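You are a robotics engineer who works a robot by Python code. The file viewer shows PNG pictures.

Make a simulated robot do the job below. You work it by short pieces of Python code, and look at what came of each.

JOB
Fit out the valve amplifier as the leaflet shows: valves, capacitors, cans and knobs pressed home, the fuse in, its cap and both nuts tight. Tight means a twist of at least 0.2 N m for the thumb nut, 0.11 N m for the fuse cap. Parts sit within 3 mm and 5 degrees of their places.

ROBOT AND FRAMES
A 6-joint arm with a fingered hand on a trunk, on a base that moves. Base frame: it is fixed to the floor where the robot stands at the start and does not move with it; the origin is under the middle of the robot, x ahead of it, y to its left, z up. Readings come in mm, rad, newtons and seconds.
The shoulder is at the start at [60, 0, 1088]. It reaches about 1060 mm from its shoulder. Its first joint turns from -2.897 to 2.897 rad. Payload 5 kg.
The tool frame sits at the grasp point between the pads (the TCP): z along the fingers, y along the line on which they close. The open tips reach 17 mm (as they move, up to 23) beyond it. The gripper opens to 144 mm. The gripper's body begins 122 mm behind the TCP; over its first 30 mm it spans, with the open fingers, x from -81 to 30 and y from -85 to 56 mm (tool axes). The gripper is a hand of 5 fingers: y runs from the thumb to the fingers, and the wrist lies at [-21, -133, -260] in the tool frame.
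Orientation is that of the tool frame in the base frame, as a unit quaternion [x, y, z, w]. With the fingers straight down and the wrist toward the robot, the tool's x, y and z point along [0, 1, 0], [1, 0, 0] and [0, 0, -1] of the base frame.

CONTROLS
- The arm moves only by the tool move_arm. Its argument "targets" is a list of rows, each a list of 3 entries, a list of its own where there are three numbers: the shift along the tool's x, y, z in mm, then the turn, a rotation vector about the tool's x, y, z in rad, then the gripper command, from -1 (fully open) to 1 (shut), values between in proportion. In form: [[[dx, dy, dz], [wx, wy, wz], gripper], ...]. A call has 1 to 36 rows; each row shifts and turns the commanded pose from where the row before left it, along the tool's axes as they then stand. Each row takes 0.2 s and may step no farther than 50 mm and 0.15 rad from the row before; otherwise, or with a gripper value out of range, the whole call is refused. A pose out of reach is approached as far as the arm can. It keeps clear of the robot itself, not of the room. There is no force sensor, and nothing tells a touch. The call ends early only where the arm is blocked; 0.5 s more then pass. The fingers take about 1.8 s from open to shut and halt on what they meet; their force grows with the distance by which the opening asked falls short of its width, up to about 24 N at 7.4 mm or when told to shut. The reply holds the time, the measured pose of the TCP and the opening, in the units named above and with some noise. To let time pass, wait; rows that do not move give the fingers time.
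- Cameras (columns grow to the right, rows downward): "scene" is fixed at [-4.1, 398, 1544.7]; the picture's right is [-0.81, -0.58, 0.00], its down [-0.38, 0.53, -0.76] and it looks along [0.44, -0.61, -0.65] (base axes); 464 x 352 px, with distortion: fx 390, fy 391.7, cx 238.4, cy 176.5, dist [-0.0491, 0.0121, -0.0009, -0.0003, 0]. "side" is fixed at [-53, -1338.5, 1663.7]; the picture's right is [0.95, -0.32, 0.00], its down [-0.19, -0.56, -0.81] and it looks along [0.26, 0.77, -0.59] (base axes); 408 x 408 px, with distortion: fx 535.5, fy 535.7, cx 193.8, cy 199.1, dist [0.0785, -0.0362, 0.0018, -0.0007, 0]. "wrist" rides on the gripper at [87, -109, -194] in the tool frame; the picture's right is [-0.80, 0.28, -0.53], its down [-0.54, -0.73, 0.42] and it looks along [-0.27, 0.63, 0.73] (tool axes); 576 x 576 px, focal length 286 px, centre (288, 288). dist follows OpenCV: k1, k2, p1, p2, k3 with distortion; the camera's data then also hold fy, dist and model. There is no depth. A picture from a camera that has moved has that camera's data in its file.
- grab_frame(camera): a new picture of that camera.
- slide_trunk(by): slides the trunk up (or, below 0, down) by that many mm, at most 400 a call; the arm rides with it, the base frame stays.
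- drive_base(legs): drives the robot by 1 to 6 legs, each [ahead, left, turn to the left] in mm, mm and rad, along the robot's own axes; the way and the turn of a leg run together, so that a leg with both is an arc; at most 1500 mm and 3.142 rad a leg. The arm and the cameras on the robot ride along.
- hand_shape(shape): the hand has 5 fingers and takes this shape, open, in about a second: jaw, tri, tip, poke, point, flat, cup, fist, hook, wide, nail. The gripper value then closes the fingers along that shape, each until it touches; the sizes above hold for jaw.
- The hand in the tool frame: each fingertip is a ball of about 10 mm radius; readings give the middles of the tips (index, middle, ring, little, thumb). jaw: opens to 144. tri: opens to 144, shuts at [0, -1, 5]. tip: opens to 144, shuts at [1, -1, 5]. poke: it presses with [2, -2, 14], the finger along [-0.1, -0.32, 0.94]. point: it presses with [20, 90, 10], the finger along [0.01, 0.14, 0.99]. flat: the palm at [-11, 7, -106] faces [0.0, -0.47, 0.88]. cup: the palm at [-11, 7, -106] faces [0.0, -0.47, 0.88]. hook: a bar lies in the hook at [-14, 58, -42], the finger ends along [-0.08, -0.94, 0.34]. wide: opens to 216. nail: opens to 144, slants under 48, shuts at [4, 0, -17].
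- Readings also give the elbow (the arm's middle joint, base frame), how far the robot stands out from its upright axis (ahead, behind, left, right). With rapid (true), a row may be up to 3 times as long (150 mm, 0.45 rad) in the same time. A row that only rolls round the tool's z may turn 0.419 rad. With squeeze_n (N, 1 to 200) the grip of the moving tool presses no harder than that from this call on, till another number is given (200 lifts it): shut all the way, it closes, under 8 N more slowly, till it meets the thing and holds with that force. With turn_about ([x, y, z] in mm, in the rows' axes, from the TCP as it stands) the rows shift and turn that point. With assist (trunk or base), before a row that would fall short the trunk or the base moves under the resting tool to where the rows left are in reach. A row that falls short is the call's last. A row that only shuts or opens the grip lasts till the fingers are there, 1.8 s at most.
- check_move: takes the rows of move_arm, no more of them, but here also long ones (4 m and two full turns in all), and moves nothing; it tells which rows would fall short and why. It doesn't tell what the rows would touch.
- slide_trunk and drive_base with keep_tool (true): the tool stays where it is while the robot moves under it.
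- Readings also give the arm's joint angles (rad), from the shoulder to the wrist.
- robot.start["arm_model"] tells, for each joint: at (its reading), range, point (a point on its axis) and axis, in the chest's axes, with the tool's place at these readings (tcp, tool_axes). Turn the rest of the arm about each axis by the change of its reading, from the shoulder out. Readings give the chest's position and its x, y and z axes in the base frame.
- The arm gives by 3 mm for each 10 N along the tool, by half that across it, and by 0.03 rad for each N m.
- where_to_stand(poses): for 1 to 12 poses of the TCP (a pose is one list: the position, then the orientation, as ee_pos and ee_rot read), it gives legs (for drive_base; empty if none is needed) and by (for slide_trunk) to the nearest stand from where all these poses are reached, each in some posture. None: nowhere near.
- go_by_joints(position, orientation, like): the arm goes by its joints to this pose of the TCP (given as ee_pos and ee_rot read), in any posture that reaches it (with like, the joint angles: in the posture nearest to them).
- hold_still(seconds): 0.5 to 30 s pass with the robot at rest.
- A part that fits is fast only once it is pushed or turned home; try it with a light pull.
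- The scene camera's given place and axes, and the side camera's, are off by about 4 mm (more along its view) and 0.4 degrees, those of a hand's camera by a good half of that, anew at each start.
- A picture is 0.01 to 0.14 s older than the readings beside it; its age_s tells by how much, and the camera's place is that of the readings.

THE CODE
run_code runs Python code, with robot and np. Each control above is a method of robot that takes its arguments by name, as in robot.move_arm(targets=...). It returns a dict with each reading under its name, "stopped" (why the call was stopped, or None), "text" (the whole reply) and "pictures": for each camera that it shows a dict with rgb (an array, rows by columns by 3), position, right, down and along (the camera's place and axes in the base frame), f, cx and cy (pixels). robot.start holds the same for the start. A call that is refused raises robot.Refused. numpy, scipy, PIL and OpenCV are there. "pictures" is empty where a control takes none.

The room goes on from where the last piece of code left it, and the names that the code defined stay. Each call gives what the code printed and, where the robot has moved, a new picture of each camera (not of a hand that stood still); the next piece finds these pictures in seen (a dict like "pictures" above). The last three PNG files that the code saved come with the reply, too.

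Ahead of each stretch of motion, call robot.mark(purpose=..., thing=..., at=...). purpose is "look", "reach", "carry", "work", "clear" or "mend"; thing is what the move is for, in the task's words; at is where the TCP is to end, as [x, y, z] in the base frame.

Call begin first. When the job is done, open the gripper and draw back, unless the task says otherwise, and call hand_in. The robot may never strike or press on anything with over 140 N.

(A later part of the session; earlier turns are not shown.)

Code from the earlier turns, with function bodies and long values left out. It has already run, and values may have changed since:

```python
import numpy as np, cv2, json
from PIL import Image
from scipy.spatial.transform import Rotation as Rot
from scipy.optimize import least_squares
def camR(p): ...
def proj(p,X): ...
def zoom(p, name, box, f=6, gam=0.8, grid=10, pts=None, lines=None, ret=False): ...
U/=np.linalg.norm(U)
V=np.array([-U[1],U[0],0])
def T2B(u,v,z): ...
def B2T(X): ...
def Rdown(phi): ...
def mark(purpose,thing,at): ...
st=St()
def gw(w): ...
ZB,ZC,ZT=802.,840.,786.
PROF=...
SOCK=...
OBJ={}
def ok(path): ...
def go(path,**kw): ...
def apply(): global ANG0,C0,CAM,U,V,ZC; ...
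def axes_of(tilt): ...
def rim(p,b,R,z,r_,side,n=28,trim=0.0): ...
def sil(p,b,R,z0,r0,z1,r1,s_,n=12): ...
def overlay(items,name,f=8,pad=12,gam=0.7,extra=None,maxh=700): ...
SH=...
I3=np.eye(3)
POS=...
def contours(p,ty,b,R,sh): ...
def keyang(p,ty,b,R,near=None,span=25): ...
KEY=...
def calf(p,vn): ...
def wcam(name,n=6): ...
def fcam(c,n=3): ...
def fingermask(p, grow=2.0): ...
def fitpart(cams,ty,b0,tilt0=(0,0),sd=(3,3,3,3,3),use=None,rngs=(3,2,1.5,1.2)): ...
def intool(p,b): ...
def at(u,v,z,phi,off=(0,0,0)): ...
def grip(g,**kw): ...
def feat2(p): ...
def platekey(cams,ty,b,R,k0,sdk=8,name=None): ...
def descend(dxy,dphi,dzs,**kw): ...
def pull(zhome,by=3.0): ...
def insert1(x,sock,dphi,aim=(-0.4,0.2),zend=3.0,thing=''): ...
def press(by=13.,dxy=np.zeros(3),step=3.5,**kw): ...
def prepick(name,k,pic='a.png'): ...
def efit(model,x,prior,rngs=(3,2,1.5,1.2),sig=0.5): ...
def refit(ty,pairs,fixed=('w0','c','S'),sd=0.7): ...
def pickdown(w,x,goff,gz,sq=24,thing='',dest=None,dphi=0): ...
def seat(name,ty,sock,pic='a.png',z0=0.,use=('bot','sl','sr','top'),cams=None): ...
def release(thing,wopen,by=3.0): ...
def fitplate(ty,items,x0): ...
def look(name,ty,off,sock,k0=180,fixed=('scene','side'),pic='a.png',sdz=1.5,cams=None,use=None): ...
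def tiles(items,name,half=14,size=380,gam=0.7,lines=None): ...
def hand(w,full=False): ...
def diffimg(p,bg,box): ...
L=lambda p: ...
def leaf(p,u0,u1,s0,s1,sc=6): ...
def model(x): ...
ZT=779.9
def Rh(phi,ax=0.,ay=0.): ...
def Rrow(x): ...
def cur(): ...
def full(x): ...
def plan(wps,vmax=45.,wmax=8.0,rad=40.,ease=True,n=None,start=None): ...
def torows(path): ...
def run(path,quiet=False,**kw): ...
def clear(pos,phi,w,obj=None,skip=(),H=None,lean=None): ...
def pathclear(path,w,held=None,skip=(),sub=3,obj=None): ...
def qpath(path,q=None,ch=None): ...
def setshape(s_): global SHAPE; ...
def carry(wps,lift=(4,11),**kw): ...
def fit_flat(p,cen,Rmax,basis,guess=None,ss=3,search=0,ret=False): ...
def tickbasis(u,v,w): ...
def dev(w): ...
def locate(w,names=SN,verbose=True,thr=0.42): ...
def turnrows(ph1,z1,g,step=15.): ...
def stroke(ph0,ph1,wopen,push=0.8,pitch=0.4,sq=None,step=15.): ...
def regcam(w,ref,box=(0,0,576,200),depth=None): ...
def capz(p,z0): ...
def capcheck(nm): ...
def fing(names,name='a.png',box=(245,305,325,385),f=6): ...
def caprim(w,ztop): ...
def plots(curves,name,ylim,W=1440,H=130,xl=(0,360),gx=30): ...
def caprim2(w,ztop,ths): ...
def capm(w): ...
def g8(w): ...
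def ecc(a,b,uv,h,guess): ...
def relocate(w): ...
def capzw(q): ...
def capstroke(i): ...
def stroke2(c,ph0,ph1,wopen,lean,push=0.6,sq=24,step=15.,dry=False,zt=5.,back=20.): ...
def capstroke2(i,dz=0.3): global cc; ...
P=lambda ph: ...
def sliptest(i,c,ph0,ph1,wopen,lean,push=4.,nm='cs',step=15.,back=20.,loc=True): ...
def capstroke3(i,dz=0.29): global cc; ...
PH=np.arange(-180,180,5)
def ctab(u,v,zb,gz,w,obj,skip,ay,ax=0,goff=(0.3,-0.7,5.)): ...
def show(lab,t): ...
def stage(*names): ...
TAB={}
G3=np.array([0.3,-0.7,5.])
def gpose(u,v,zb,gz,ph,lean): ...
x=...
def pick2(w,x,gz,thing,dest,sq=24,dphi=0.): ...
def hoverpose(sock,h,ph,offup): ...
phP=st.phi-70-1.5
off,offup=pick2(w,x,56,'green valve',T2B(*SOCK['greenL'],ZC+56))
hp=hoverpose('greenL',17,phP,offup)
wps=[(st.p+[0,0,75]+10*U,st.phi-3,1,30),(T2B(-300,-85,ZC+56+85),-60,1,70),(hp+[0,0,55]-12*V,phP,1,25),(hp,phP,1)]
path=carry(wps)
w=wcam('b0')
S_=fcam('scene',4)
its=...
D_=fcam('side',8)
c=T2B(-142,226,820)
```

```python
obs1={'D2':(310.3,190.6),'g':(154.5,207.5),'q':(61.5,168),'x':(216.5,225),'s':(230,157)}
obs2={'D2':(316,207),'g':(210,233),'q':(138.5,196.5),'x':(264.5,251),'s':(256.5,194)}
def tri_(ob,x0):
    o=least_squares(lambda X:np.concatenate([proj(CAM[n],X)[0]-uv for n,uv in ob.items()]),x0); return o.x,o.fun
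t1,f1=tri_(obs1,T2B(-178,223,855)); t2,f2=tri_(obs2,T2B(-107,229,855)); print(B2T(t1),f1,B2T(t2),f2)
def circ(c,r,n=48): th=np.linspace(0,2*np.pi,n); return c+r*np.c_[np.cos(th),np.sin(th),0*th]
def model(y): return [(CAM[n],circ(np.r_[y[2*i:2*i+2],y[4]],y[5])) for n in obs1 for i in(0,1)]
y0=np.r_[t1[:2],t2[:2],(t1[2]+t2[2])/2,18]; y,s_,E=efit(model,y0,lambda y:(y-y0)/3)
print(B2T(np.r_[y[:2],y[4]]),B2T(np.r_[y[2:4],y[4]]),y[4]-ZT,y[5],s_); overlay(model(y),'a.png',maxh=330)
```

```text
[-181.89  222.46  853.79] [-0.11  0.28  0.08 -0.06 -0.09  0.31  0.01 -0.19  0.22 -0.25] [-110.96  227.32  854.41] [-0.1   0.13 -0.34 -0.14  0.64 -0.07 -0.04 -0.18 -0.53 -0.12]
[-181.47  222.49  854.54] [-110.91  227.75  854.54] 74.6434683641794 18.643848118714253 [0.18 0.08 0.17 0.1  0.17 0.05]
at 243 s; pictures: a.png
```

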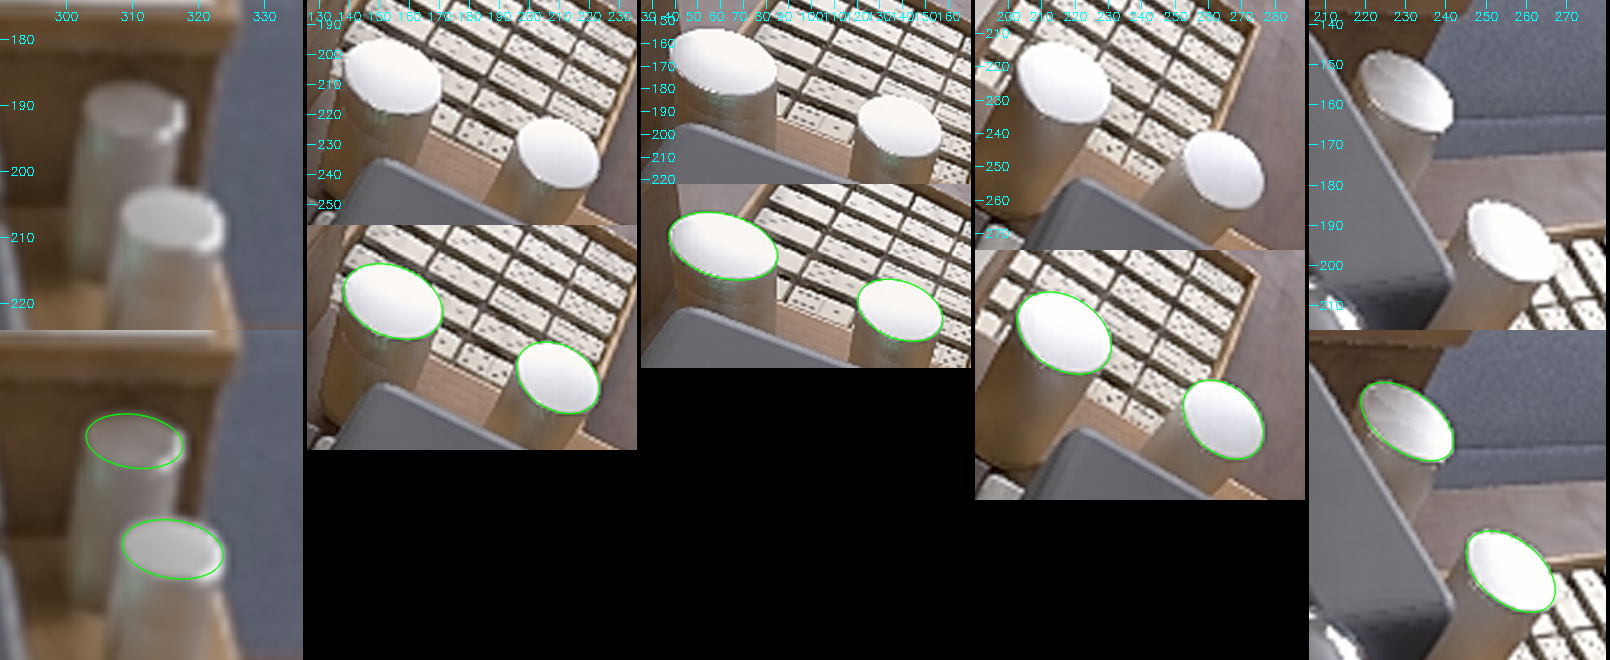

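```python
PROF['can']=[(0,74.6,18.5)]; SH['can']={'r':18.5,'h':74.6}
POS['can1']=(-181.5,222.5,ZT); POS['can2']=(-110.9,227.7,ZT)
for c in('can1','can2'): OBJ[c]=['can',*POS[c]]
print(' '*14,' '.join('%3d'%(p//10) for p in PH[::2]))
gone=('green1','green2','red1','red2')
for ay in (-10,0,10,20,30):
    for s in 'LR':
        TAB['can'+s,ay]=ctab(*SOCK['red'+s],ZC,71,42,stage('greenL','greenR'),(),ay); show('can%s %d'%(s,ay),TAB['can'+s,ay])
    for k in ['can1','can2']:
        TAB[k,ay]=ctab(*POS[k],71,44,OBJ,('can1','can2') if k=='can1' else (k,),ay); show('%s %d'%(k,ay),TAB[k,ay])
    for s in 'LR':
        TAB['blue'+s,ay]=ctab(*SOCK['blue'+s],ZC,56,36,stage('greenL','greenR','canL','canR'),(),ay); show('blue%s %d'%(s,ay),TAB['blue'+s,ay])
    for k in ['blue1','blue2']:
        TAB[k,ay]=ctab(*POS[k],56,37,OBJ,(k,)+gone,ay); show('%s %d'%(k,ay),TAB[k,ay])
    print()
```

```text
-18 -17 -16 -15 -14 -13 -12 -11 -10  -9  -8  -7  -6  -5  -4  -3  -2  -1   0   1   2   3   4   5   6   7   8   9  10  11  12  13  14  15  16  17
canL -10        -9  -8  -2   2  -4  -6  -1  -3  -2   0  -3  -3  -1  -2  -9  -9  -9  -9  -9  -9  -9  -6  -9  -2   7   4   1   0   1   4   8  13   8   0  -5  -9
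canR -10        -7  -9  -9  -6   0   7   8   4   1   0   1   2  -4  -6  -5  -9  -9  -9  -9  -9  -9  -9  -6  -3  -2  -3  -2   0  -3  -3  -1   2   4  -3  -6  -2
can1 -10        -7  -3  -9  -9  -9  -9  -9  -9  -9  -9  -9  -9  -9  -9  -9  -9  -9  -9  -9  -9  -9  -9  -9  -9  -9  -9  -9  -9  -9  -9  -9  -9  -9  -9  -9  -9
can2 -10        -9  -9  -9  -5   0   8   8   9   6   0  -9  -9  -9  -9  -9  -9  -9  -9   1   4   4   5   8   6   0  -4  -5  -4  -9  -9  -6   1   0  -4  -6  -9
blueL -10       -9  -9  -8   0  -2  -9  -9  -9  -9  -9  -9  -9  -9  -8  -9  -9  -7  -9  -9  -5   0   0  -3  -8  -4  -8  -9  -9  -9  -9  -8   0   6   9   0  -9
blueR -10       -1  -9  -9  -9  -7   1  -1  -8  -9  -9  -9  -9  -8   0   5  -3  -9  -9  -6  -9  -9  -4  -6  -9  -9  -9  -9  -9  -9  -9  -9  -8  -2   2   7   8
blue1 -10       30  30  30  30  30  30  30  30  30  30  29  30  30  30  30  30  30  30  30  30  30  30  30  30  30  30  30  30  30  30  30  30  30  30  30  30
blue2 -10       30  30  30  30  30  30  30  30  30  30  30  30  30  30  30  30  30  30  30  30  30  30  30  30  30  30  30  30  29  30  30  30  30  30  30  30

canL 0          -9  -4   0  -4  -4   2   0  -1   0  -1  -4  -5  -3   0  -6  -9  -9  -9  -9  -9  -9  -2  -9  -9   1   3   1  -2  -7  -1   1   1   4  -3  -9  -9
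canR 0          -9  -9  -8  -2   5  12   7   3   1   0   1   4   4  -3  -3  -8  -9  -9  -9  -9  -9  -9  -8   0  -5  -1   0  -1  -4  -5  -3   1  -4  -4   1  -5
can1 0          -7  -4  -8  -9  -9  -9  -9  -9  -9  -9  -9  -9  -9  -9  -9  -9  -9  -4  -5  -9  -9  -9  -9  -9  -9  -9  -9  -9  -9  -9  -9  -9  -9  -9  -9  -9
can2 0          -9  -9  -9  -9  -4  -1  -3  -3  -9  -9  -9  -9  -9  -9  -9  -9  -9  -3   5   6   8  10  15   9   2  -1  -3  -3  -9  -9  -8   0   4   0  -3  -9
blueL 0         -9  -3   5   4  -1  -7  -9  -9  -9  -9  -9  -9  -9  -9  -9  -9  -9  -5  -9  -9   0  -8  -6  -9  -9  -9  -9  -9  -9  -9  -4   3   6  -3  -9  -9
blueR 0         -9  -9  -9  -2   6   2  -4  -9  -9  -9  -9  -9  -4   3  10  11   1  -7  -9  -4  -9  -8  -1  -9  -9  -9  -9  -9  -9  -9  -9  -9  -2   2   5  -4
blue1 0         30  30  30  30  30  30  30  30  30  30  27  28  30  30  30  30  30  30  30  30  30  30  30  30  30  30  30  30  30  30  30  30  30  30  30  30
blue2 0         30  30  30  30  30  30  30  30  30  30  30  30  30  30  30  30  30  30  30  30  30  30  30  30  30  30  30  30  27  28  30  30  30  30  30  30

canL 10         -7  -2  -7  -3   4   3   1   0   0  -2  -6  -8  -5   0  -4  -9  -9  -9  -9  -9  -9  -3  -2  -9  -9   0  -3  -5  -9  -9  -9  -9  -4  -7  -9  -9
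canR 10         -9  -9  -5   1   8  12   7   3   1   0   1   4   8   3  -3  -1  -9  -9  -9  -9  -9  -9  -9  -9  -9  -6   0  -2  -6  -8  -5  -6  -4   3  -2  -9
can1 10         -9  -5  -9  -9  -9  -9  -9  -9  -9  -9  -9  -9  -9  -9  -9  -9  -6   0  -5  -9  -9  -9  -9  -9  -9  -9  -9  -9  -9  -9  -9  -9  -9  -9  -9  -9
can2 10         -9  -9  -9  -9  -9  -9  -9  -9  -9  -9  -9  -9  -9  -9  -9  -9   0   4   4   6  10  15  18  12   6   0  -1  -2  -9  -9  -9  -2   7   4  -1  -8
blueL 10         0   9   9   4   0  -5  -9  -9  -9  -9  -9  -9  -9  -9  -7  -9  -9  -9  -8  -9  -9  -7  -9  -8  -8  -9  -9  -9  -9  -8   0   1  -8  -9  -9  -9
blueR 10        -9  -9   0   8   6  -1  -8  -9  -9  -9  -9  -8   0   5  10  13   7   0  -9  -9  -9  -9  -9  -7  -9  -9  -9  -9  -9  -9  -9  -9  -2   0  -8  -9
blue1 10        30  30  30  30  30  30  30  30  30  30  26  25  28  30  30  30  30  30  30  30  30  30  30  30  30  30  30  30  30  30  30  30  30  30  30  30
blue2 10        30  30  30  30  30  30  30  30  30  30  30  30  30  30  30  30  30  30  30  30  30  30  30  30  30  30  30  30  26  25  28  30  30  30  30  30

canL 20         -9  -9  -5   3   9   5   2   1   1  -3  -8  -9  -6  -1  -2  -8  -9  -9  -9  -9  -9  -7  -9  -9  -9  -9  -4  -9  -8  -9  -9  -9  -5  -9  -9  -9
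canR 20         -9  -8  -2   4  11  12   7   3   1   0   1   4   8  10   1  -4  -8  -9  -9  -9  -9  -9  -9  -9  -9  -9  -7  -5  -8  -9  -9  -7  -6  -4  -7  -9
can1 20         -9  -9  -9  -9  -9  -9  -9  -9  -9  -9  -9  -9  -9  -9  -9  -9  -4  -2  -4  -9  -9  -9  -9  -9  -9  -9  -9  -9  -9  -9  -9  -9  -9  -9  -9  -9
can2 20         -9  -9  -9  -9  -9  -9  -9  -9  -9  -9  -9  -9  -9  -9   0  -1  -1   0   2   6  11  19  18  13   8   3   0  -2  -9  -9  -9  -5   0  -2  -4  -6
blueL 20         7  14   9   4   0  -4  -9  -9  -9  -9  -9  -9  -9  -9  -2  -9  -9  -9  -9  -9  -9  -9  -9  -9  -9  -9  -9  -9  -9  -4  -4  -9  -9  -9  -8   2
blueR 20        -7   2   6   5   1  -5  -9  -9  -9  -9  -9  -4   1   6  11  15   9   3  -2  -9  -9  -9  -4  -4  -9  -9  -9  -9  -9  -9  -9  -9  -9  -9  -9  -9
blue1 20        30  30  30  30  30  30  30  30  30  30  24  22  24  30  29  22  20  22  28  30  30  30  30  30  30  30  30  30  30  30  30  30  30  30  30  30
blue2 20        28  30  30  30  30  30  30  30  30  30  30  30  30  30  30  30  30  30  30  30  30  30  30  30  30  30  30  30  24  22  24  30  29  22  20  22

canL 30         -9  -9   0  11  11   7   4   3   2  -5  -9  -9  -7  -1   1  -9  -9  -9  -9  -9  -9  -9  -9  -9  -9  -9  -9  -9  -7  -7  -8  -9  -9  -9  -9  -9
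canR 30         -9  -7   0   6  11  10   6   2   0   0   1   4   8  13   7   0  -5  -9  -9  -9  -9  -9  -9  -7  -9  -9  -9  -9  -9  -9  -9  -9  -9  -9  -9  -9
can1 30         -9  -9  -9  -9  -9  -9  -9  -9  -9  -9  -9  -9  -9  -9  -9  -9  -8  -8  -5  -9  -9  -9  -9  -9  -9  -9  -9  -9  -9  -9  -9  -9  -9  -9  -9  -9
can2 30         -9  -9  -9  -9  -9  -9  -9  -9  -9  -9  -9  -9  -9  -9  -8  -8  -7  -6  -1   4  13  22  19  15  10   5   2  -1  -9  -9  -9  -7  -7  -9  -9  -9
blueL 30        10  15  10   5   0  -3  -7  -9  -9  -9  -9  -9  -9  -9  -7  -9  -9  -9  -9  -9  -9  -9  -9  -9  -9  -9  -9  -9  -9  -4  -9  -9  -9  -9  -9  -6
blueR 30        -4  -3   0   4  -3  -9  -9  -9  -9  -9  -9  -2   1   6  11  16  12   6   1  -4  -9  -9  -9  -9  -9  -9  -9  -9  -9  -9  -9  -9  -9  -9  -9  -7
blue1 30        30  30  30  30  30  30  30  30  30  30  22  18  18  23  21  11   7  10  14  16  23  30  30  30  30  30  30  30  30  30  30  27  29  30  30  30
blue2 30        14  16  23  30  30  30  30  30  30  30  30  30  30  30  30  30  30  30  30  30  30  30  30  30  30  30  30  30  22  18  18  23  21  11   7  10
at 243 s; pictures: none, as the robot has not moved
```

```python
g=gw(31); p=st.p.copy(); LN=(0,20)
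hov=gpose(*POS['green2'],55+38,145,LN)
first=[np.r_[p,st.phi,gw(37),st.lean]]*2
wps=[(p+[0,0,48],st.phi+8,gw(37),15,(0,0)),((p+hov)/2+[0,0,30],60,gw(34),30,(0,10)),(hov,145,g,None,LN)]
path=first+plan(wps,start=first[-1],wmax=8.2)
print(len(path),pathclear(path[:4],37,skip=('blue2',)),pathclear(path[3:],34),ok(path))
gp=gpose(*POS['green2'],55,145,LN); print([clear(gp+[0,0,dz],145,31,skip=('green2',),lean=LN) for dz in(0,10,20,30)])
for ph in(-50,-55,-57.5,-60,-65): print(ph,clear(gpose(*SOCK['greenR'],ZC,55,ph,LN),ph,31,stage('greenL'),lean=LN),clear(gpose(*POS['green2'],55,ph+201,LN),ph+201,31,skip=('green2',),lean=LN))
q=qpath(path); print(q.min(0),q.max(0))
```

```text
25 ((16.1, 'red2', 0), (1000000000.0,)) ((4.2, 'blue2', 0), (1000000000.0,)) True
[(7.3, 'blue1'), (7.3, 'blue1'), (9.0, 'blue1'), (14.5, 'blue1')]
-50 (1.7, 'yellowR') (10.8, 'blue1')
-55 (5.4, 'yellowR') (7.9, 'blue1')
-57.5 (7.1, 'yellowR') (6.4, 'blue1')
-60 (8.6, 'yellowR') (4.7, 'blue1')
-65 (11.3, 'yellowR') (1.0, 'blue1')
[-0.52 -0.19  0.    1.15 -1.1   0.49 -2.7 ] [-0.01  0.71  0.    2.25  0.53  2.31  1.49]
at 243 s; pictures: scene, wrist, side
```

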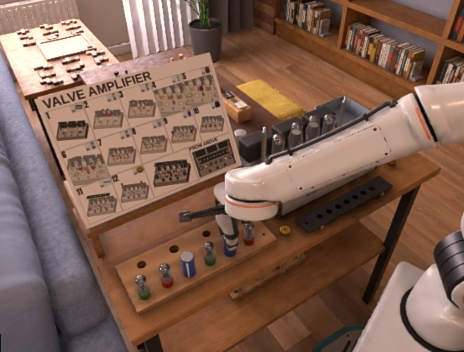

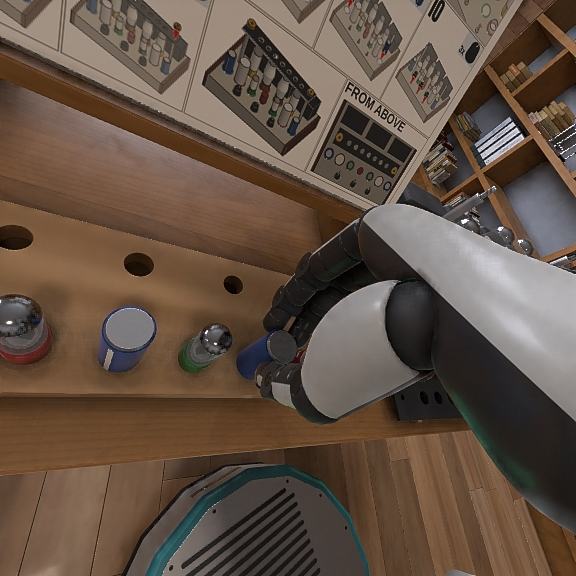

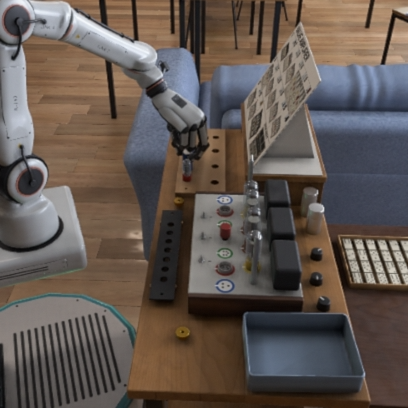

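```python
hov=gpose(*POS['green2'],55+38,144,LN); wps[-1]=(hov,144,g,None,LN)
mark('mend','blue capacitor',p); go(first,quiet=True)
mark('reach','green valve',hov); r=go(plan(wps,wmax=8.2))
wG,xG=prepick('g2','green2')
y,s_,it=fitpart([wG],'blue',T2B(*POS['blue2']),sd=(3,3,0.3,1.5,1.5)); print('blue2',B2T(y[:3])-POS['blue2'],y[3:],keyang(wG,'blue',y[:3],I3,KEY['blue2'])[:3])
```

```text
t 249.5 stopped None T [-417.59 -106.5   891.4 ] phi 144.0 err [0.88 0.06 2.4 ] [ 0.08 -0.07 -0.36] w 30.3 
  tips [[12.4, 25.6, 5.2], [-12.4, 27.0, 5.4], [0.1, -26.5, 5.0]] q [-0.192, 0.703, 0.0, 1.152, -0.34, 2.29, -2.679]
[-416.14 -107.68  796.43] [0.16 0.17] in tool [-30.17   0.69  89.61]
stripe (np.float64(35.29467670523644), np.float32(25.56472), np.float64(76.0)) plate 
blue2 [-0.86 -0.29 -0.07] [-0.41 -0.18] (np.float64(-72.25631940586378), np.float32(10.856636), np.float64(-58.5))
at 250 s; pictures: scene, wrist, side, a.png
```

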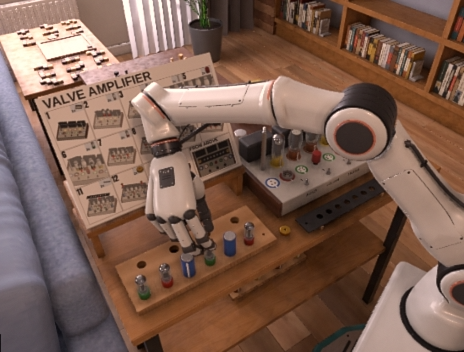

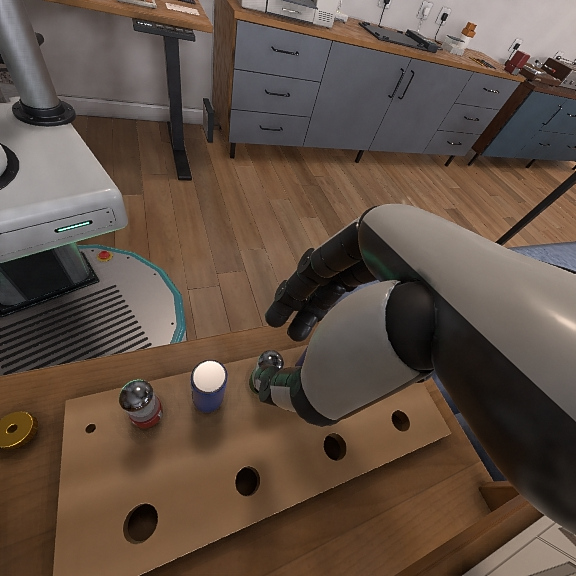

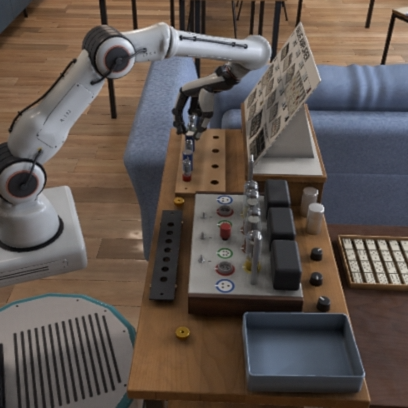

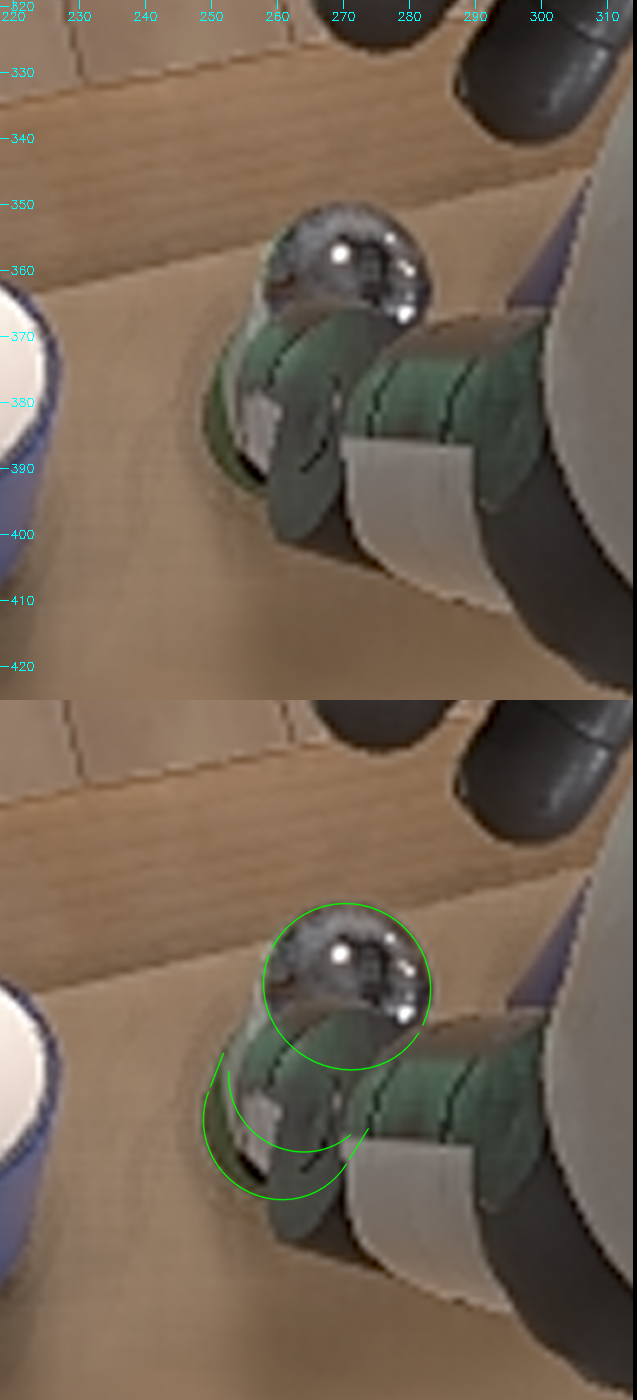

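```python
bg=CAM['cs27']; t,R=bg['tool']; ims=[]
for ay in (0,8,14,20):
    Rl=Rot.from_rotvec([0,np.radians(ay),0]).as_matrix(); down=Rl.T@np.array([0,0,1.])   # world-down in tool axes
    b=t+R@(G3+down*50); zax=-(R@down); xa=np.cross([0,1,0],zax); xa/=np.linalg.norm(xa); Rv=np.c_[xa,np.cross(zax,xa),zax]
    C=contours(bg,'green',b,Rv,SH['green']); sk=rim(bg,b,Rv,-17,15,'all')
    ims.append(zoom(bg,None,(220,310,310,410),4.4,0.7,grid=0,ret=True,lines=[proj(bg,P) for P in list(C.values())+[sk]]))
Image.fromarray(np.hstack(ims)).save('a.png')
for ay in (5,8,10,12,15):
    L_=(0,ay); print(ay,[(ph,clear(gpose(*SOCK['greenR'],ZC,56,ph,L_),ph,29,lean=L_)[0],clear(gpose(*POS['green2'],56,ph+201,L_),ph+201,29,skip=('green2',),lean=L_)[0]) for ph in(-57,-60,-63,-66,-69)])
```

```text
5 [(-57, -1.8, 6.6), (-60, 0.1, 4.7), (-63, 2.3, 2.8), (-66, 4.7, 0.8), (-69, 7.2, -1.4)]
8 [(-57, -0.0, 6.5), (-60, 2.1, 4.7), (-63, 4.4, 2.7), (-66, 6.9, 0.7), (-69, 9.3, -1.6)]
10 [(-57, 1.2, 6.5), (-60, 3.5, 4.6), (-63, 5.8, 2.7), (-66, 8.2, 0.6), (-69, 10.5, -1.7)]
12 [(-57, 2.5, 6.5), (-60, 4.8, 4.6), (-63, 7.1, 2.6), (-66, 9.4, 0.6), (-69, 11.5, -2.0)]
15 [(-57, 4.4, 6.5), (-60, 6.7, 4.6), (-63, 8.8, 2.6), (-66, 10.8, 0.4), (-69, 12.3, -2.3)]
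at 250 s; pictures: a.png
```

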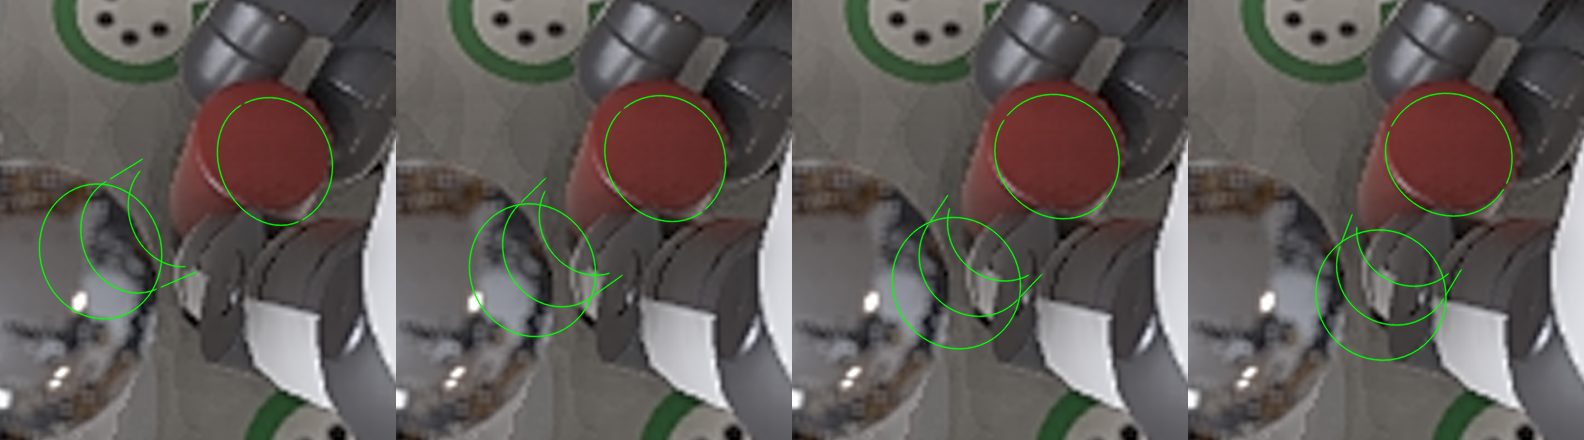

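```python
def pick2(w,xf,gz,thing,dest,sq=24,ph=None,lean=None,wopen=None,skip=()):
    t,R=w['tool']; ph=st.phi if ph is None else ph; lean=tuple(st.lean) if lean is None else lean; g=st.g if wopen is None else gw(wopen)
    tgt=xf[:3]+[0,0,gz-5]-Rh(ph,*lean)@G3; e=(t-st.p)*[1,1,0.7]; d=tgt-e-st.p
    assert np.hypot(*d[:2])<8 and -70<d[2]<0,d
    path=plan([(st.p+d*[1,1,0.3],ph,g,8,lean),(st.p+d,ph,g,None,lean)],vmax=18)
    print('way down',pathclear(path,(1-g)*72,skip=skip)[0])
    go(path,quiet=True); grip(1.0,squeeze_n=sq); mark('carry',thing,dest)
    b=xf[:3]-tgt; return st.R.T@b,Rdown(st.phi).T@b
off,offup=pick2(wG,xG,55,'green valve',T2B(*SOCK['greenR'],ZC+55),ph=142.5,lean=(0,12),wopen=29,skip=('green2',)); print(off,offup)
OBJ.pop('green2'); phP=142.5-200-1.5; hp=hoverpose('greenR',17,phP,offup)
w=wcam('g3'); fingermask(w); y,s_,it=fitpart([w],'green',w['tool'][0]+w['tool'][1]@off,sd=(2,2,1,2,2)); print(B2T(y[:3]),y[3:],s_,intool(w,y[:3])); overlay(it,'a.png',pad=25)
wps=[(st.p+[0,0,85],st.phi-12,1,30),(T2B(-250,-115,ZC+55+95),40,1,80),(hp+[0,0,75]-35*V-15*U,phP,1,30),(hp+[0,0,25],phP,1,12),(hp,phP,1)]
path=carry(wps,wmax=8.2); print(len(path),pathclear(path,17,('green',offup)),ok(path))
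```

```text
way down (5.7, 'blue1', 2)
t 251.8 stopped None T [-416.84 -109.53  852.1 ] phi 142.5 err [-0.95 -0.27  2.22] [-0.11  0.01 -0.11] w 16.2 
  tips [[11.6, 16.5, 6.0], [-13.0, 16.5, 5.0], [0.1, -17.6, 3.9]] q [-0.169, 0.616, 0.0, 1.361, -0.12, 1.962, -2.62]
[-10.1   -0.7   53.91] [ 1.33 -0.7  54.83]
[-416.18 -108.43  797.05] [-1.77 -2.07] [0.24 0.41 0.97 0.46 0.28] [-11.27  -0.15  53.6 ]
30 ((5.6, 'blue1', 0), (20.4, 'blue2', 5)) True
at 252 s; pictures: scene, wrist, side, a.png
```

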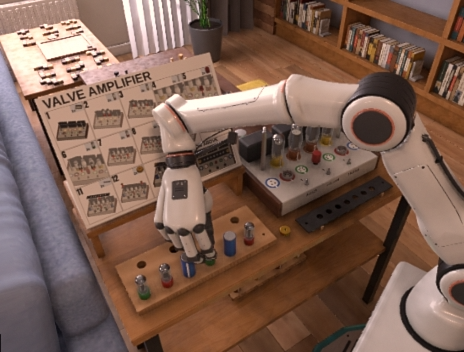

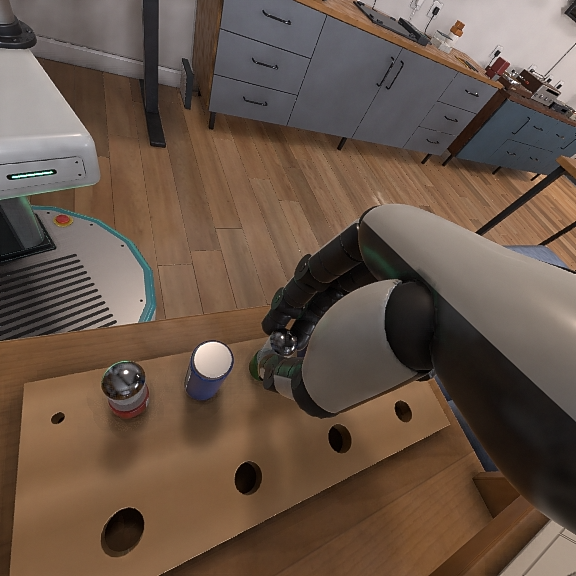

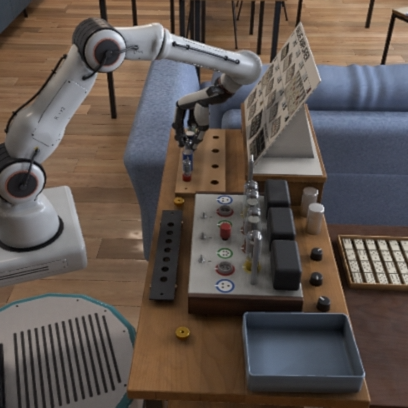

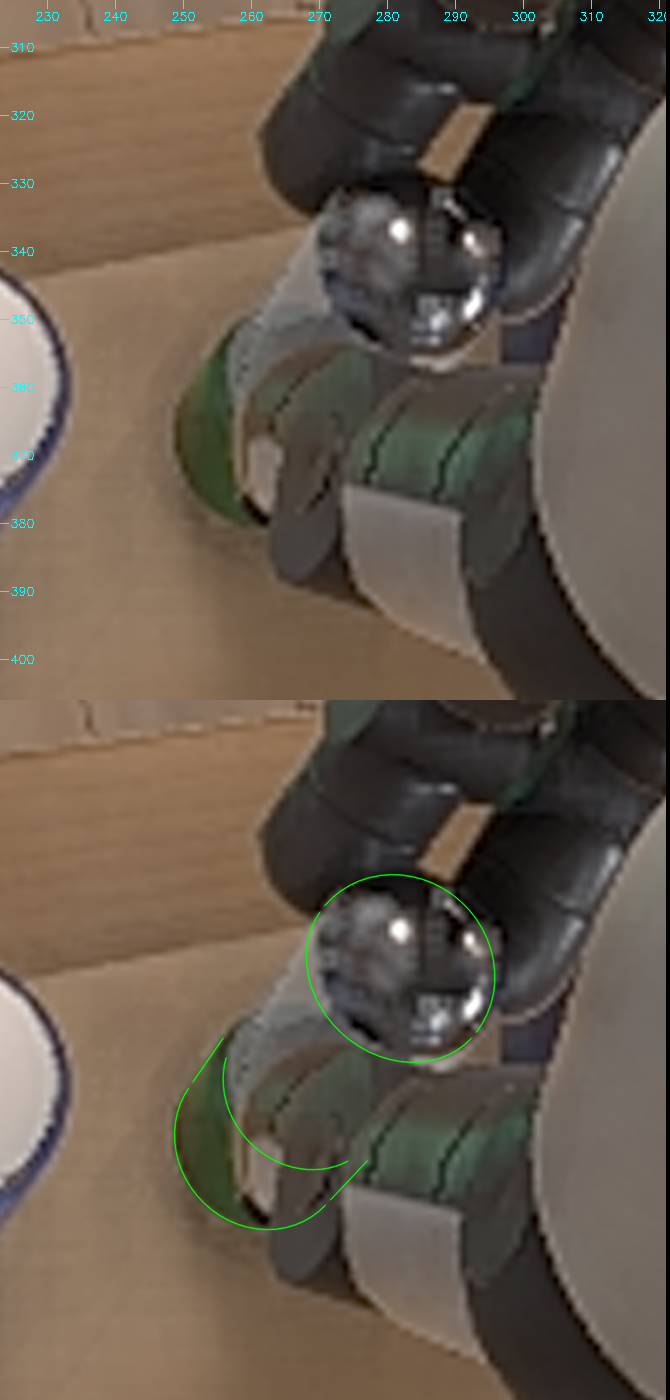

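```python
r=go(path)
xG,cams=look('g4','green',off,'greenR')
```

```text
t 258.3 stopped None T [ 55.78  -3.06 910.  ] phi -59.0 err [-3.03 -1.49 -0.1 ] [ 0.28 -0.07 -0.28] w 15.1 
  tips [[13.8, 15.6, 5.0], [-11.6, 17.4, 5.1], [0.1, -17.6, 3.9]] q [0.511, -0.148, 0.0, 2.206, -0.853, 0.717, 1.237]
locate ['greenL', 'tL', 'tM'] [ 0.46  0.36  0.15  0.   -0.   -0.01] maxres 0.3
base rel. socket [ 1.94 -0.24 19.02] tilt [ 2.35 -1.05] sd [0.19 0.25 0.45 0.32 0.31] in tool [-8.76  0.29 52.33]
stripe [array([-176.2,    6.8,   79.5]), array([178.3,  14.9,  48.5])]
at 258 s; pictures: scene, wrist, side, a.png
```

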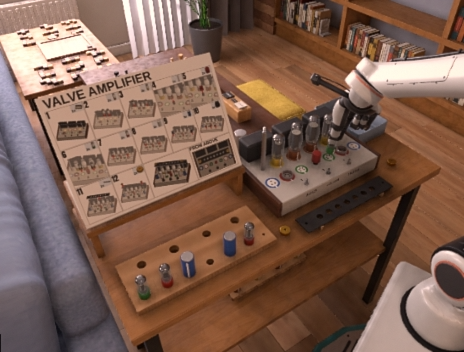

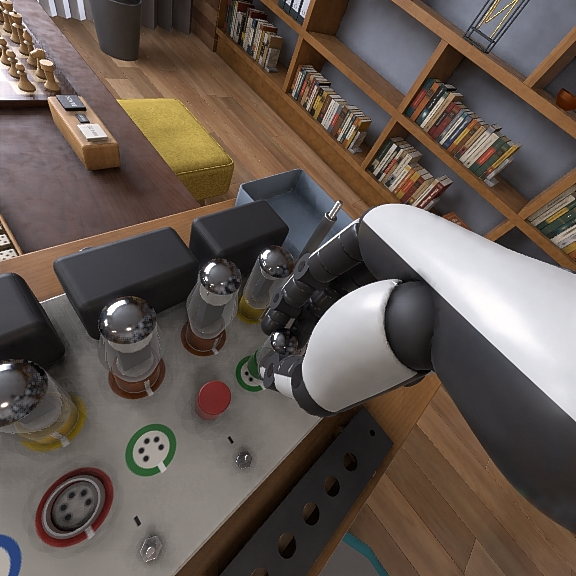

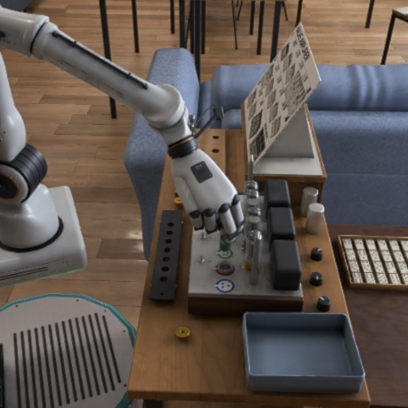

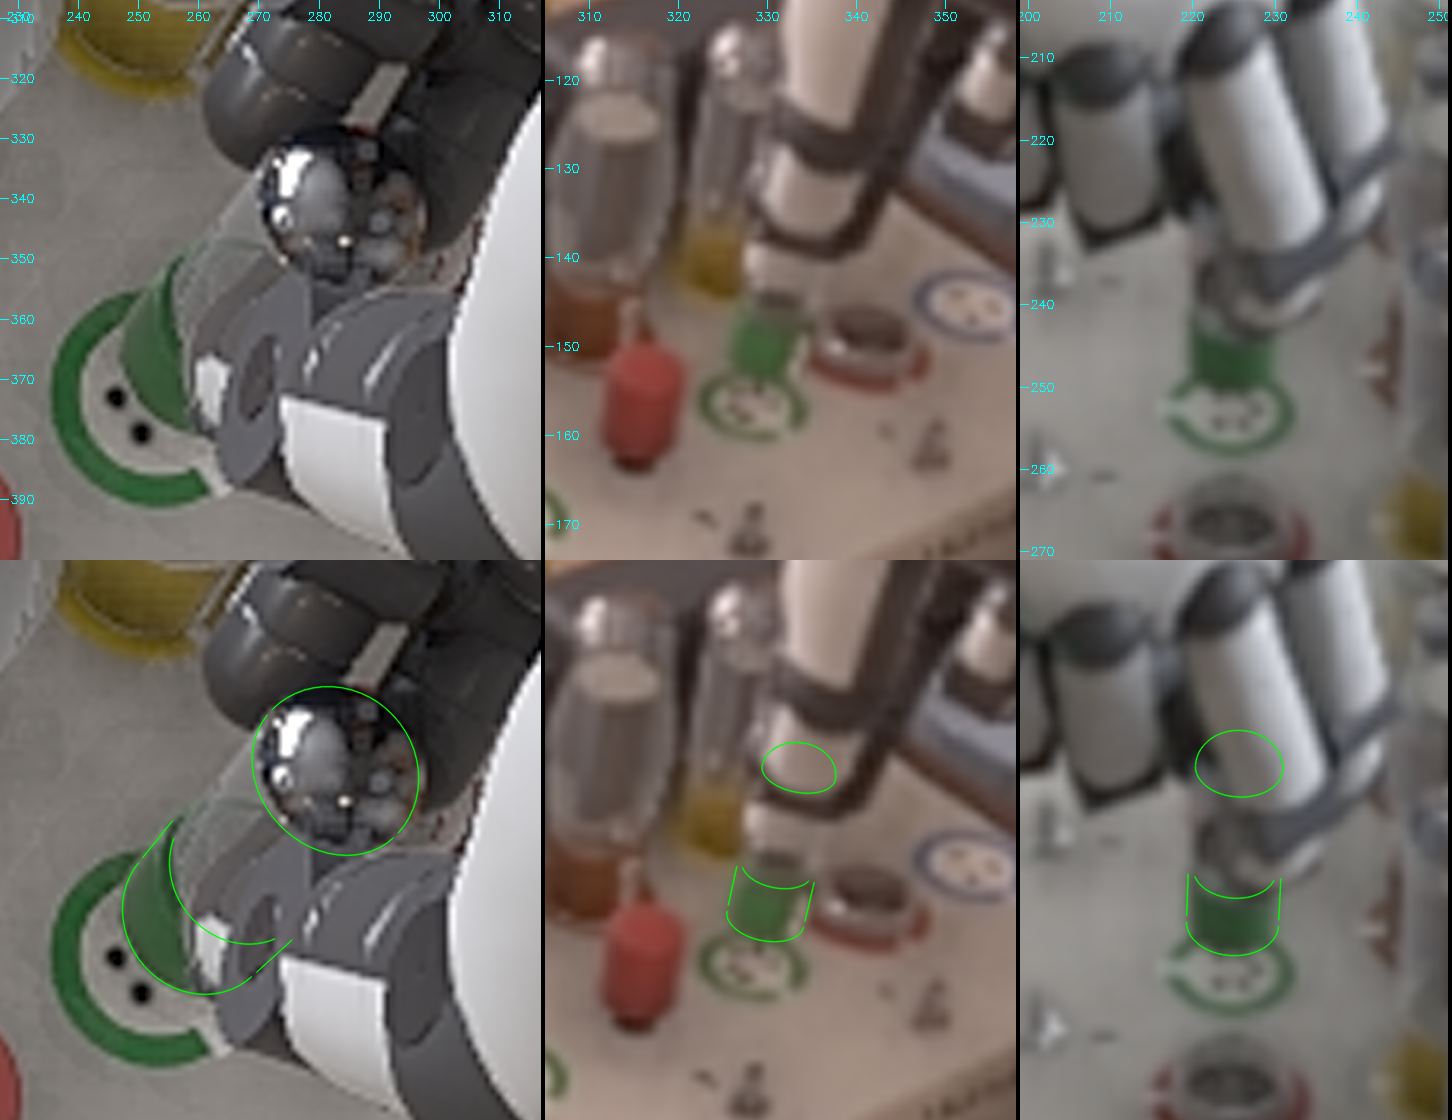

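```python
w=cams[0]
def glassmodel(cams,ty,x):
    R=axes_of(x[3:5]); b=x[:3]; sh=SH[ty]; out=[]
    for p in cams:
        C=contours(p,ty,b,R,sh)
        if 'tool' in p:
            q=dict(p); q.pop('mask',None); out+=[(p,C[k]) for k in('bot','sl','sr','top')]+[(p.setdefault('nomask',q),C['dome'])]
            out+=[(p,sil(p,b,R,22,sh['rg'],55,sh['rg'],s,12),0.6) for s in(1,-1)]
        else: out+=[(p,C[k]) for k in('bot','sl','sr')]
    return out
def fitheld(cams,ty,x0,pic='a.png',sd=(2,2,1.5,3,3)):
    x0=np.array(x0,float); x,s_,E=efit(lambda x:glassmodel(cams,ty,x),x0,lambda x:(x-x0)/np.array(sd),(2.5,2,1.5,1.2))
    if pic: overlay(glassmodel(cams,ty,x),pic,pad=14,maxh=560)
    a=axes_of(x[3:5])[:,2]; print('base',B2T(x[:3])-[0,0,ZC],'top leans to u,v (deg)',np.degrees([a@U,a@V]),'sd',s_); return x
xG2=fitheld(cams,'green',xG+[0,0,0,0.2,-0.9])
```

```text
base [53.92  0.19 19.05] top leans to u,v (deg) [ 2.16 -2.52] sd [0.17 0.25 0.46 0.39 0.28]
at 258 s; pictures: none, as the robot has not moved
```

```python
overlay(glassmodel(cams,'green',xG2),'b.png',pad=14,maxh=560)
import os; print(os.getcwd(), [(f,os.path.getmtime(f)) for f in os.listdir('.') if f.endswith('png')][:10])
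```

```text
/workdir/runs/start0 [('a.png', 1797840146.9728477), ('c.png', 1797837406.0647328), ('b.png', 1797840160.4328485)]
at 258 s; pictures: none, as the robot has not moved
```

View /workdir/runs/start0/b.png

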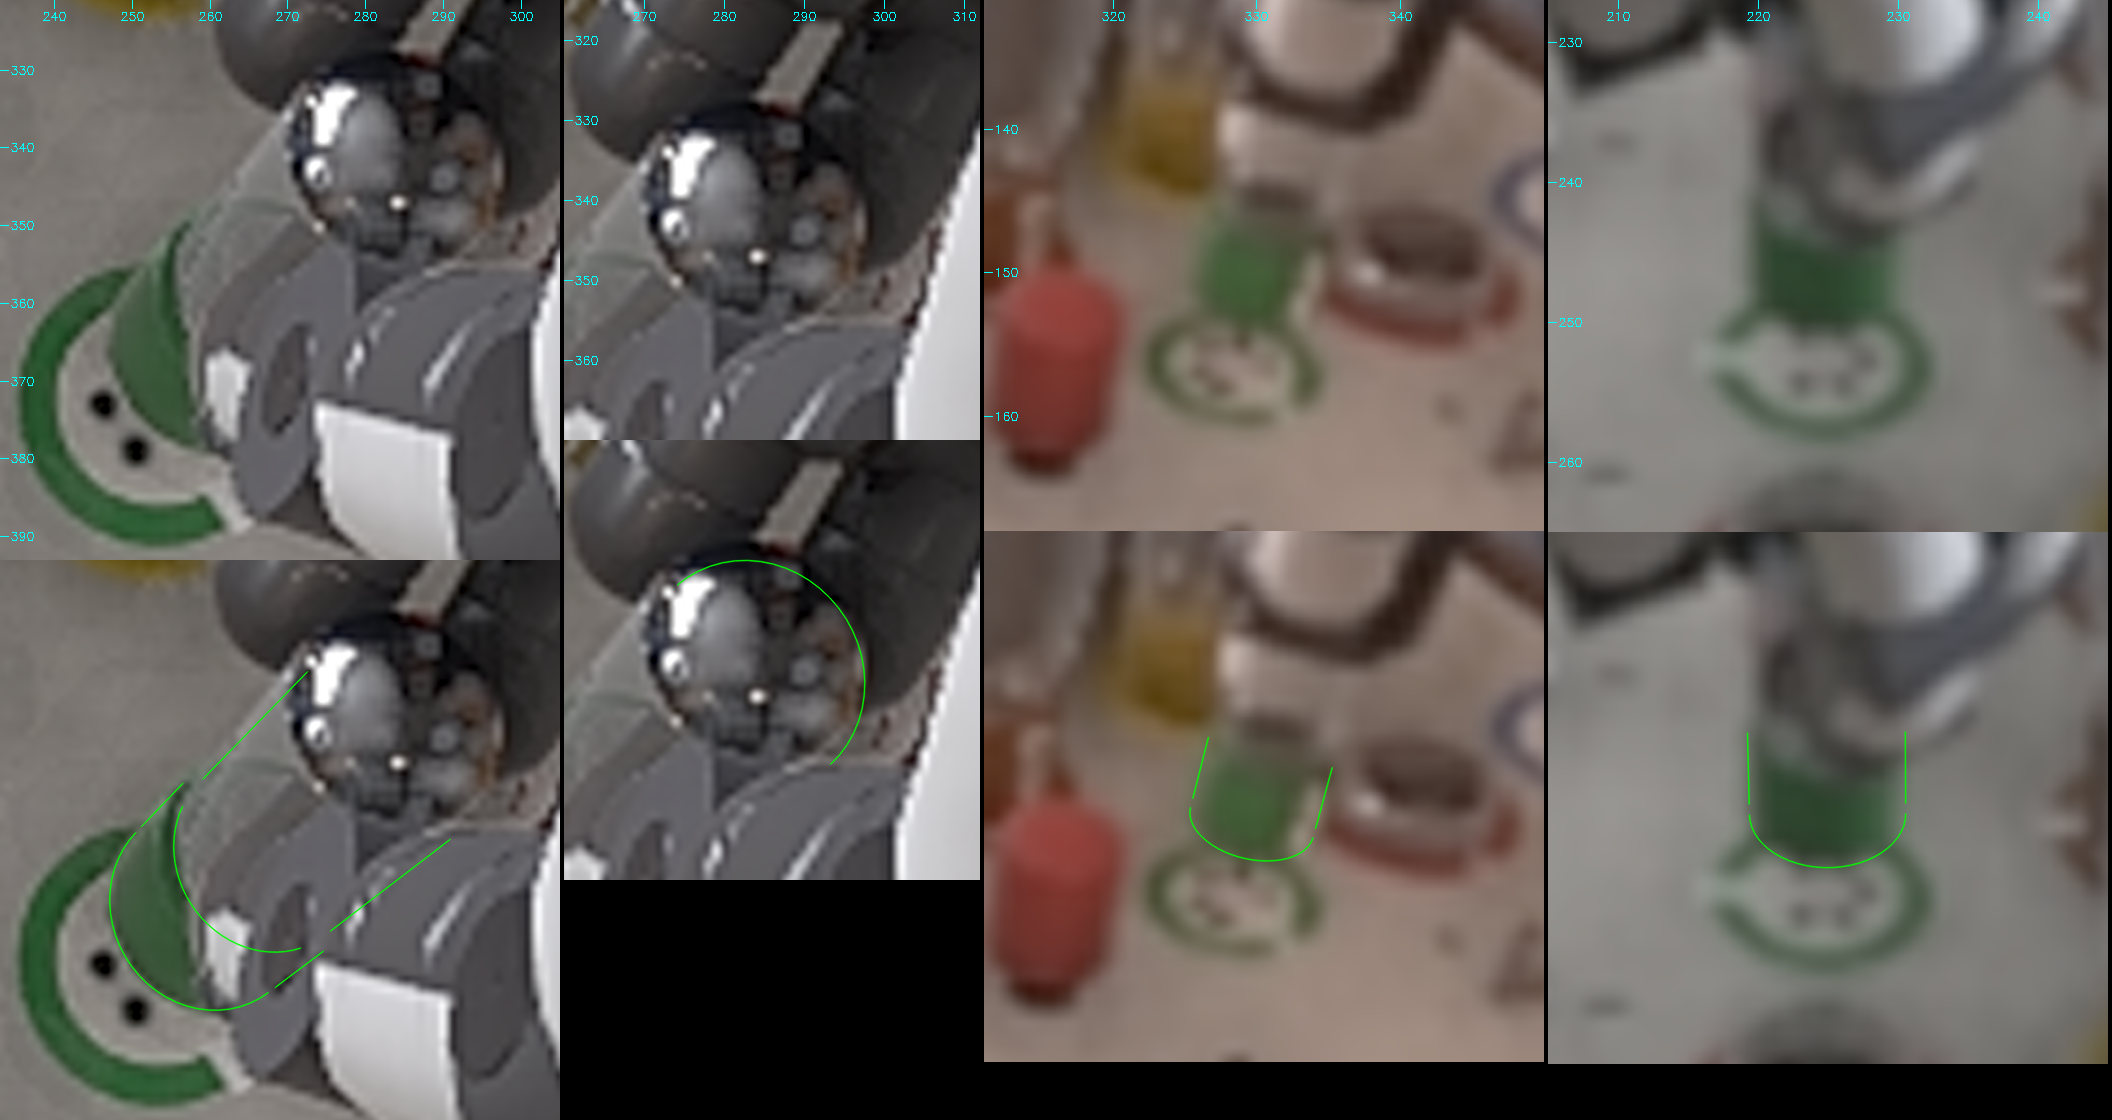

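```python
def decomp(R,g0):
    o=least_squares(lambda y:Rot.from_matrix(Rh(*y)@R.T).as_rotvec()*57.3,np.array(g0,float)); return o.x
def insert2(xf,uv,dphi,gain=0.85,zend=3.0,thing='',z0=None,hs=None,aim=(0,0)):
    z0=ZC if z0 is None else z0
    Rc=Rot.from_rotvec([0,0,np.radians(dphi)]).as_matrix()@Rot.from_rotvec(-gain*np.radians([xf[3],xf[4],0])).as_matrix()
    y=decomp(Rc@st.R,[st.phi+dphi,*st.lean]); arm=Rc@(xf[:3]-st.p); h=xf[2]-z0
    home=T2B(uv[0]+aim[0],uv[1]+aim[1],z0)-arm; st.zhome=home[2]; mark('work',thing,home)
    if hs is None: hs=sorted(set(hh for hh in (h-3,13,10.5,8,5.5,zend) if hh<h-2.9 and hh>=zend),reverse=True)
    print('new phi, lean',y)
    return go([np.r_[home+[0,0,hh],y[0],st.g,y[1],y[2]] for hh in hs])
def look2(name,ty,sock,x0=None,fixed=('scene','side'),pic='a.png',offt=None,sd=(2,2,2.5,3,3),k0=180):
    w=wcam(name); locate(w); fingermask(w); cams=[w]
    for c in fixed: p=fcam(c); fingermask(p); cams.append(p)
    t,R=w['tool']; x0=np.r_[t+R@offt,0,0] if x0 is None else x0
    x=fitpart(cams,ty,x0[:3],x0[3:],sd=sd,use=('bot','sl','sr','top'))[0]
    x=fitheld(cams,ty,x,None,sd); it=glassmodel(cams,ty,x); overlay([(w if a is w.get('nomask') else a,b) for a,b,*_ in it],pic,pad=14,maxh=520)
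    print('rel. socket',B2T(x[:3])-[*SOCK[sock],ZC],'in tool',intool(w,x[:3]),'lag',t[2]-st.p[2])
    print('stripe',[np.round(k[:3],1) for k in [keyang(p,ty,x[:3],axes_of(x[3:]),k0) for p in cams[:2]] if k[0] is not None])
    return x,cams
offm=intool(cams[0],xG2[:3])
insert2(xG2,SOCK['greenR'],1.0,thing='green valve',aim=(-0.2,0.1))
xG3,cams=look2('g5','green','greenR',offt=offm)
```

```text
new phi, lean [-57.99  -0.47   9.22]
t 259.8 stopped None T [ 51.77  -0.76 899.2 ] phi -58.0 err [-2.52 -1.47  5.2 ] [-0.11 -0.43 -0.24] w 15.1 
  tips [[13.8, 15.6, 5.0], [-11.6, 17.4, 5.1], [0.1, -17.6, 3.9]] q [0.478, -0.113, 0.0, 2.203, -0.925, 0.738, 1.281]
locate ['greenL', 'tL', 'tM'] [ 0.71 -0.54 -0.26 -0.02 -0.   -0.02] maxres 0.4
base [52.3   1.17  7.  ] top leans to u,v (deg) [-1.12 -1.49] sd [0.16 0.27 0.49 0.37 0.26]
rel. socket [0.29 1.17 7.  ] in tool [-8.44  0.89 52.06] lag 3.995742357273798
stripe [array([145.3,   1.4,  60.5]), array([178.8,  10.5,  48. ])]
at 260 s; pictures: scene, wrist, side, a.png
```

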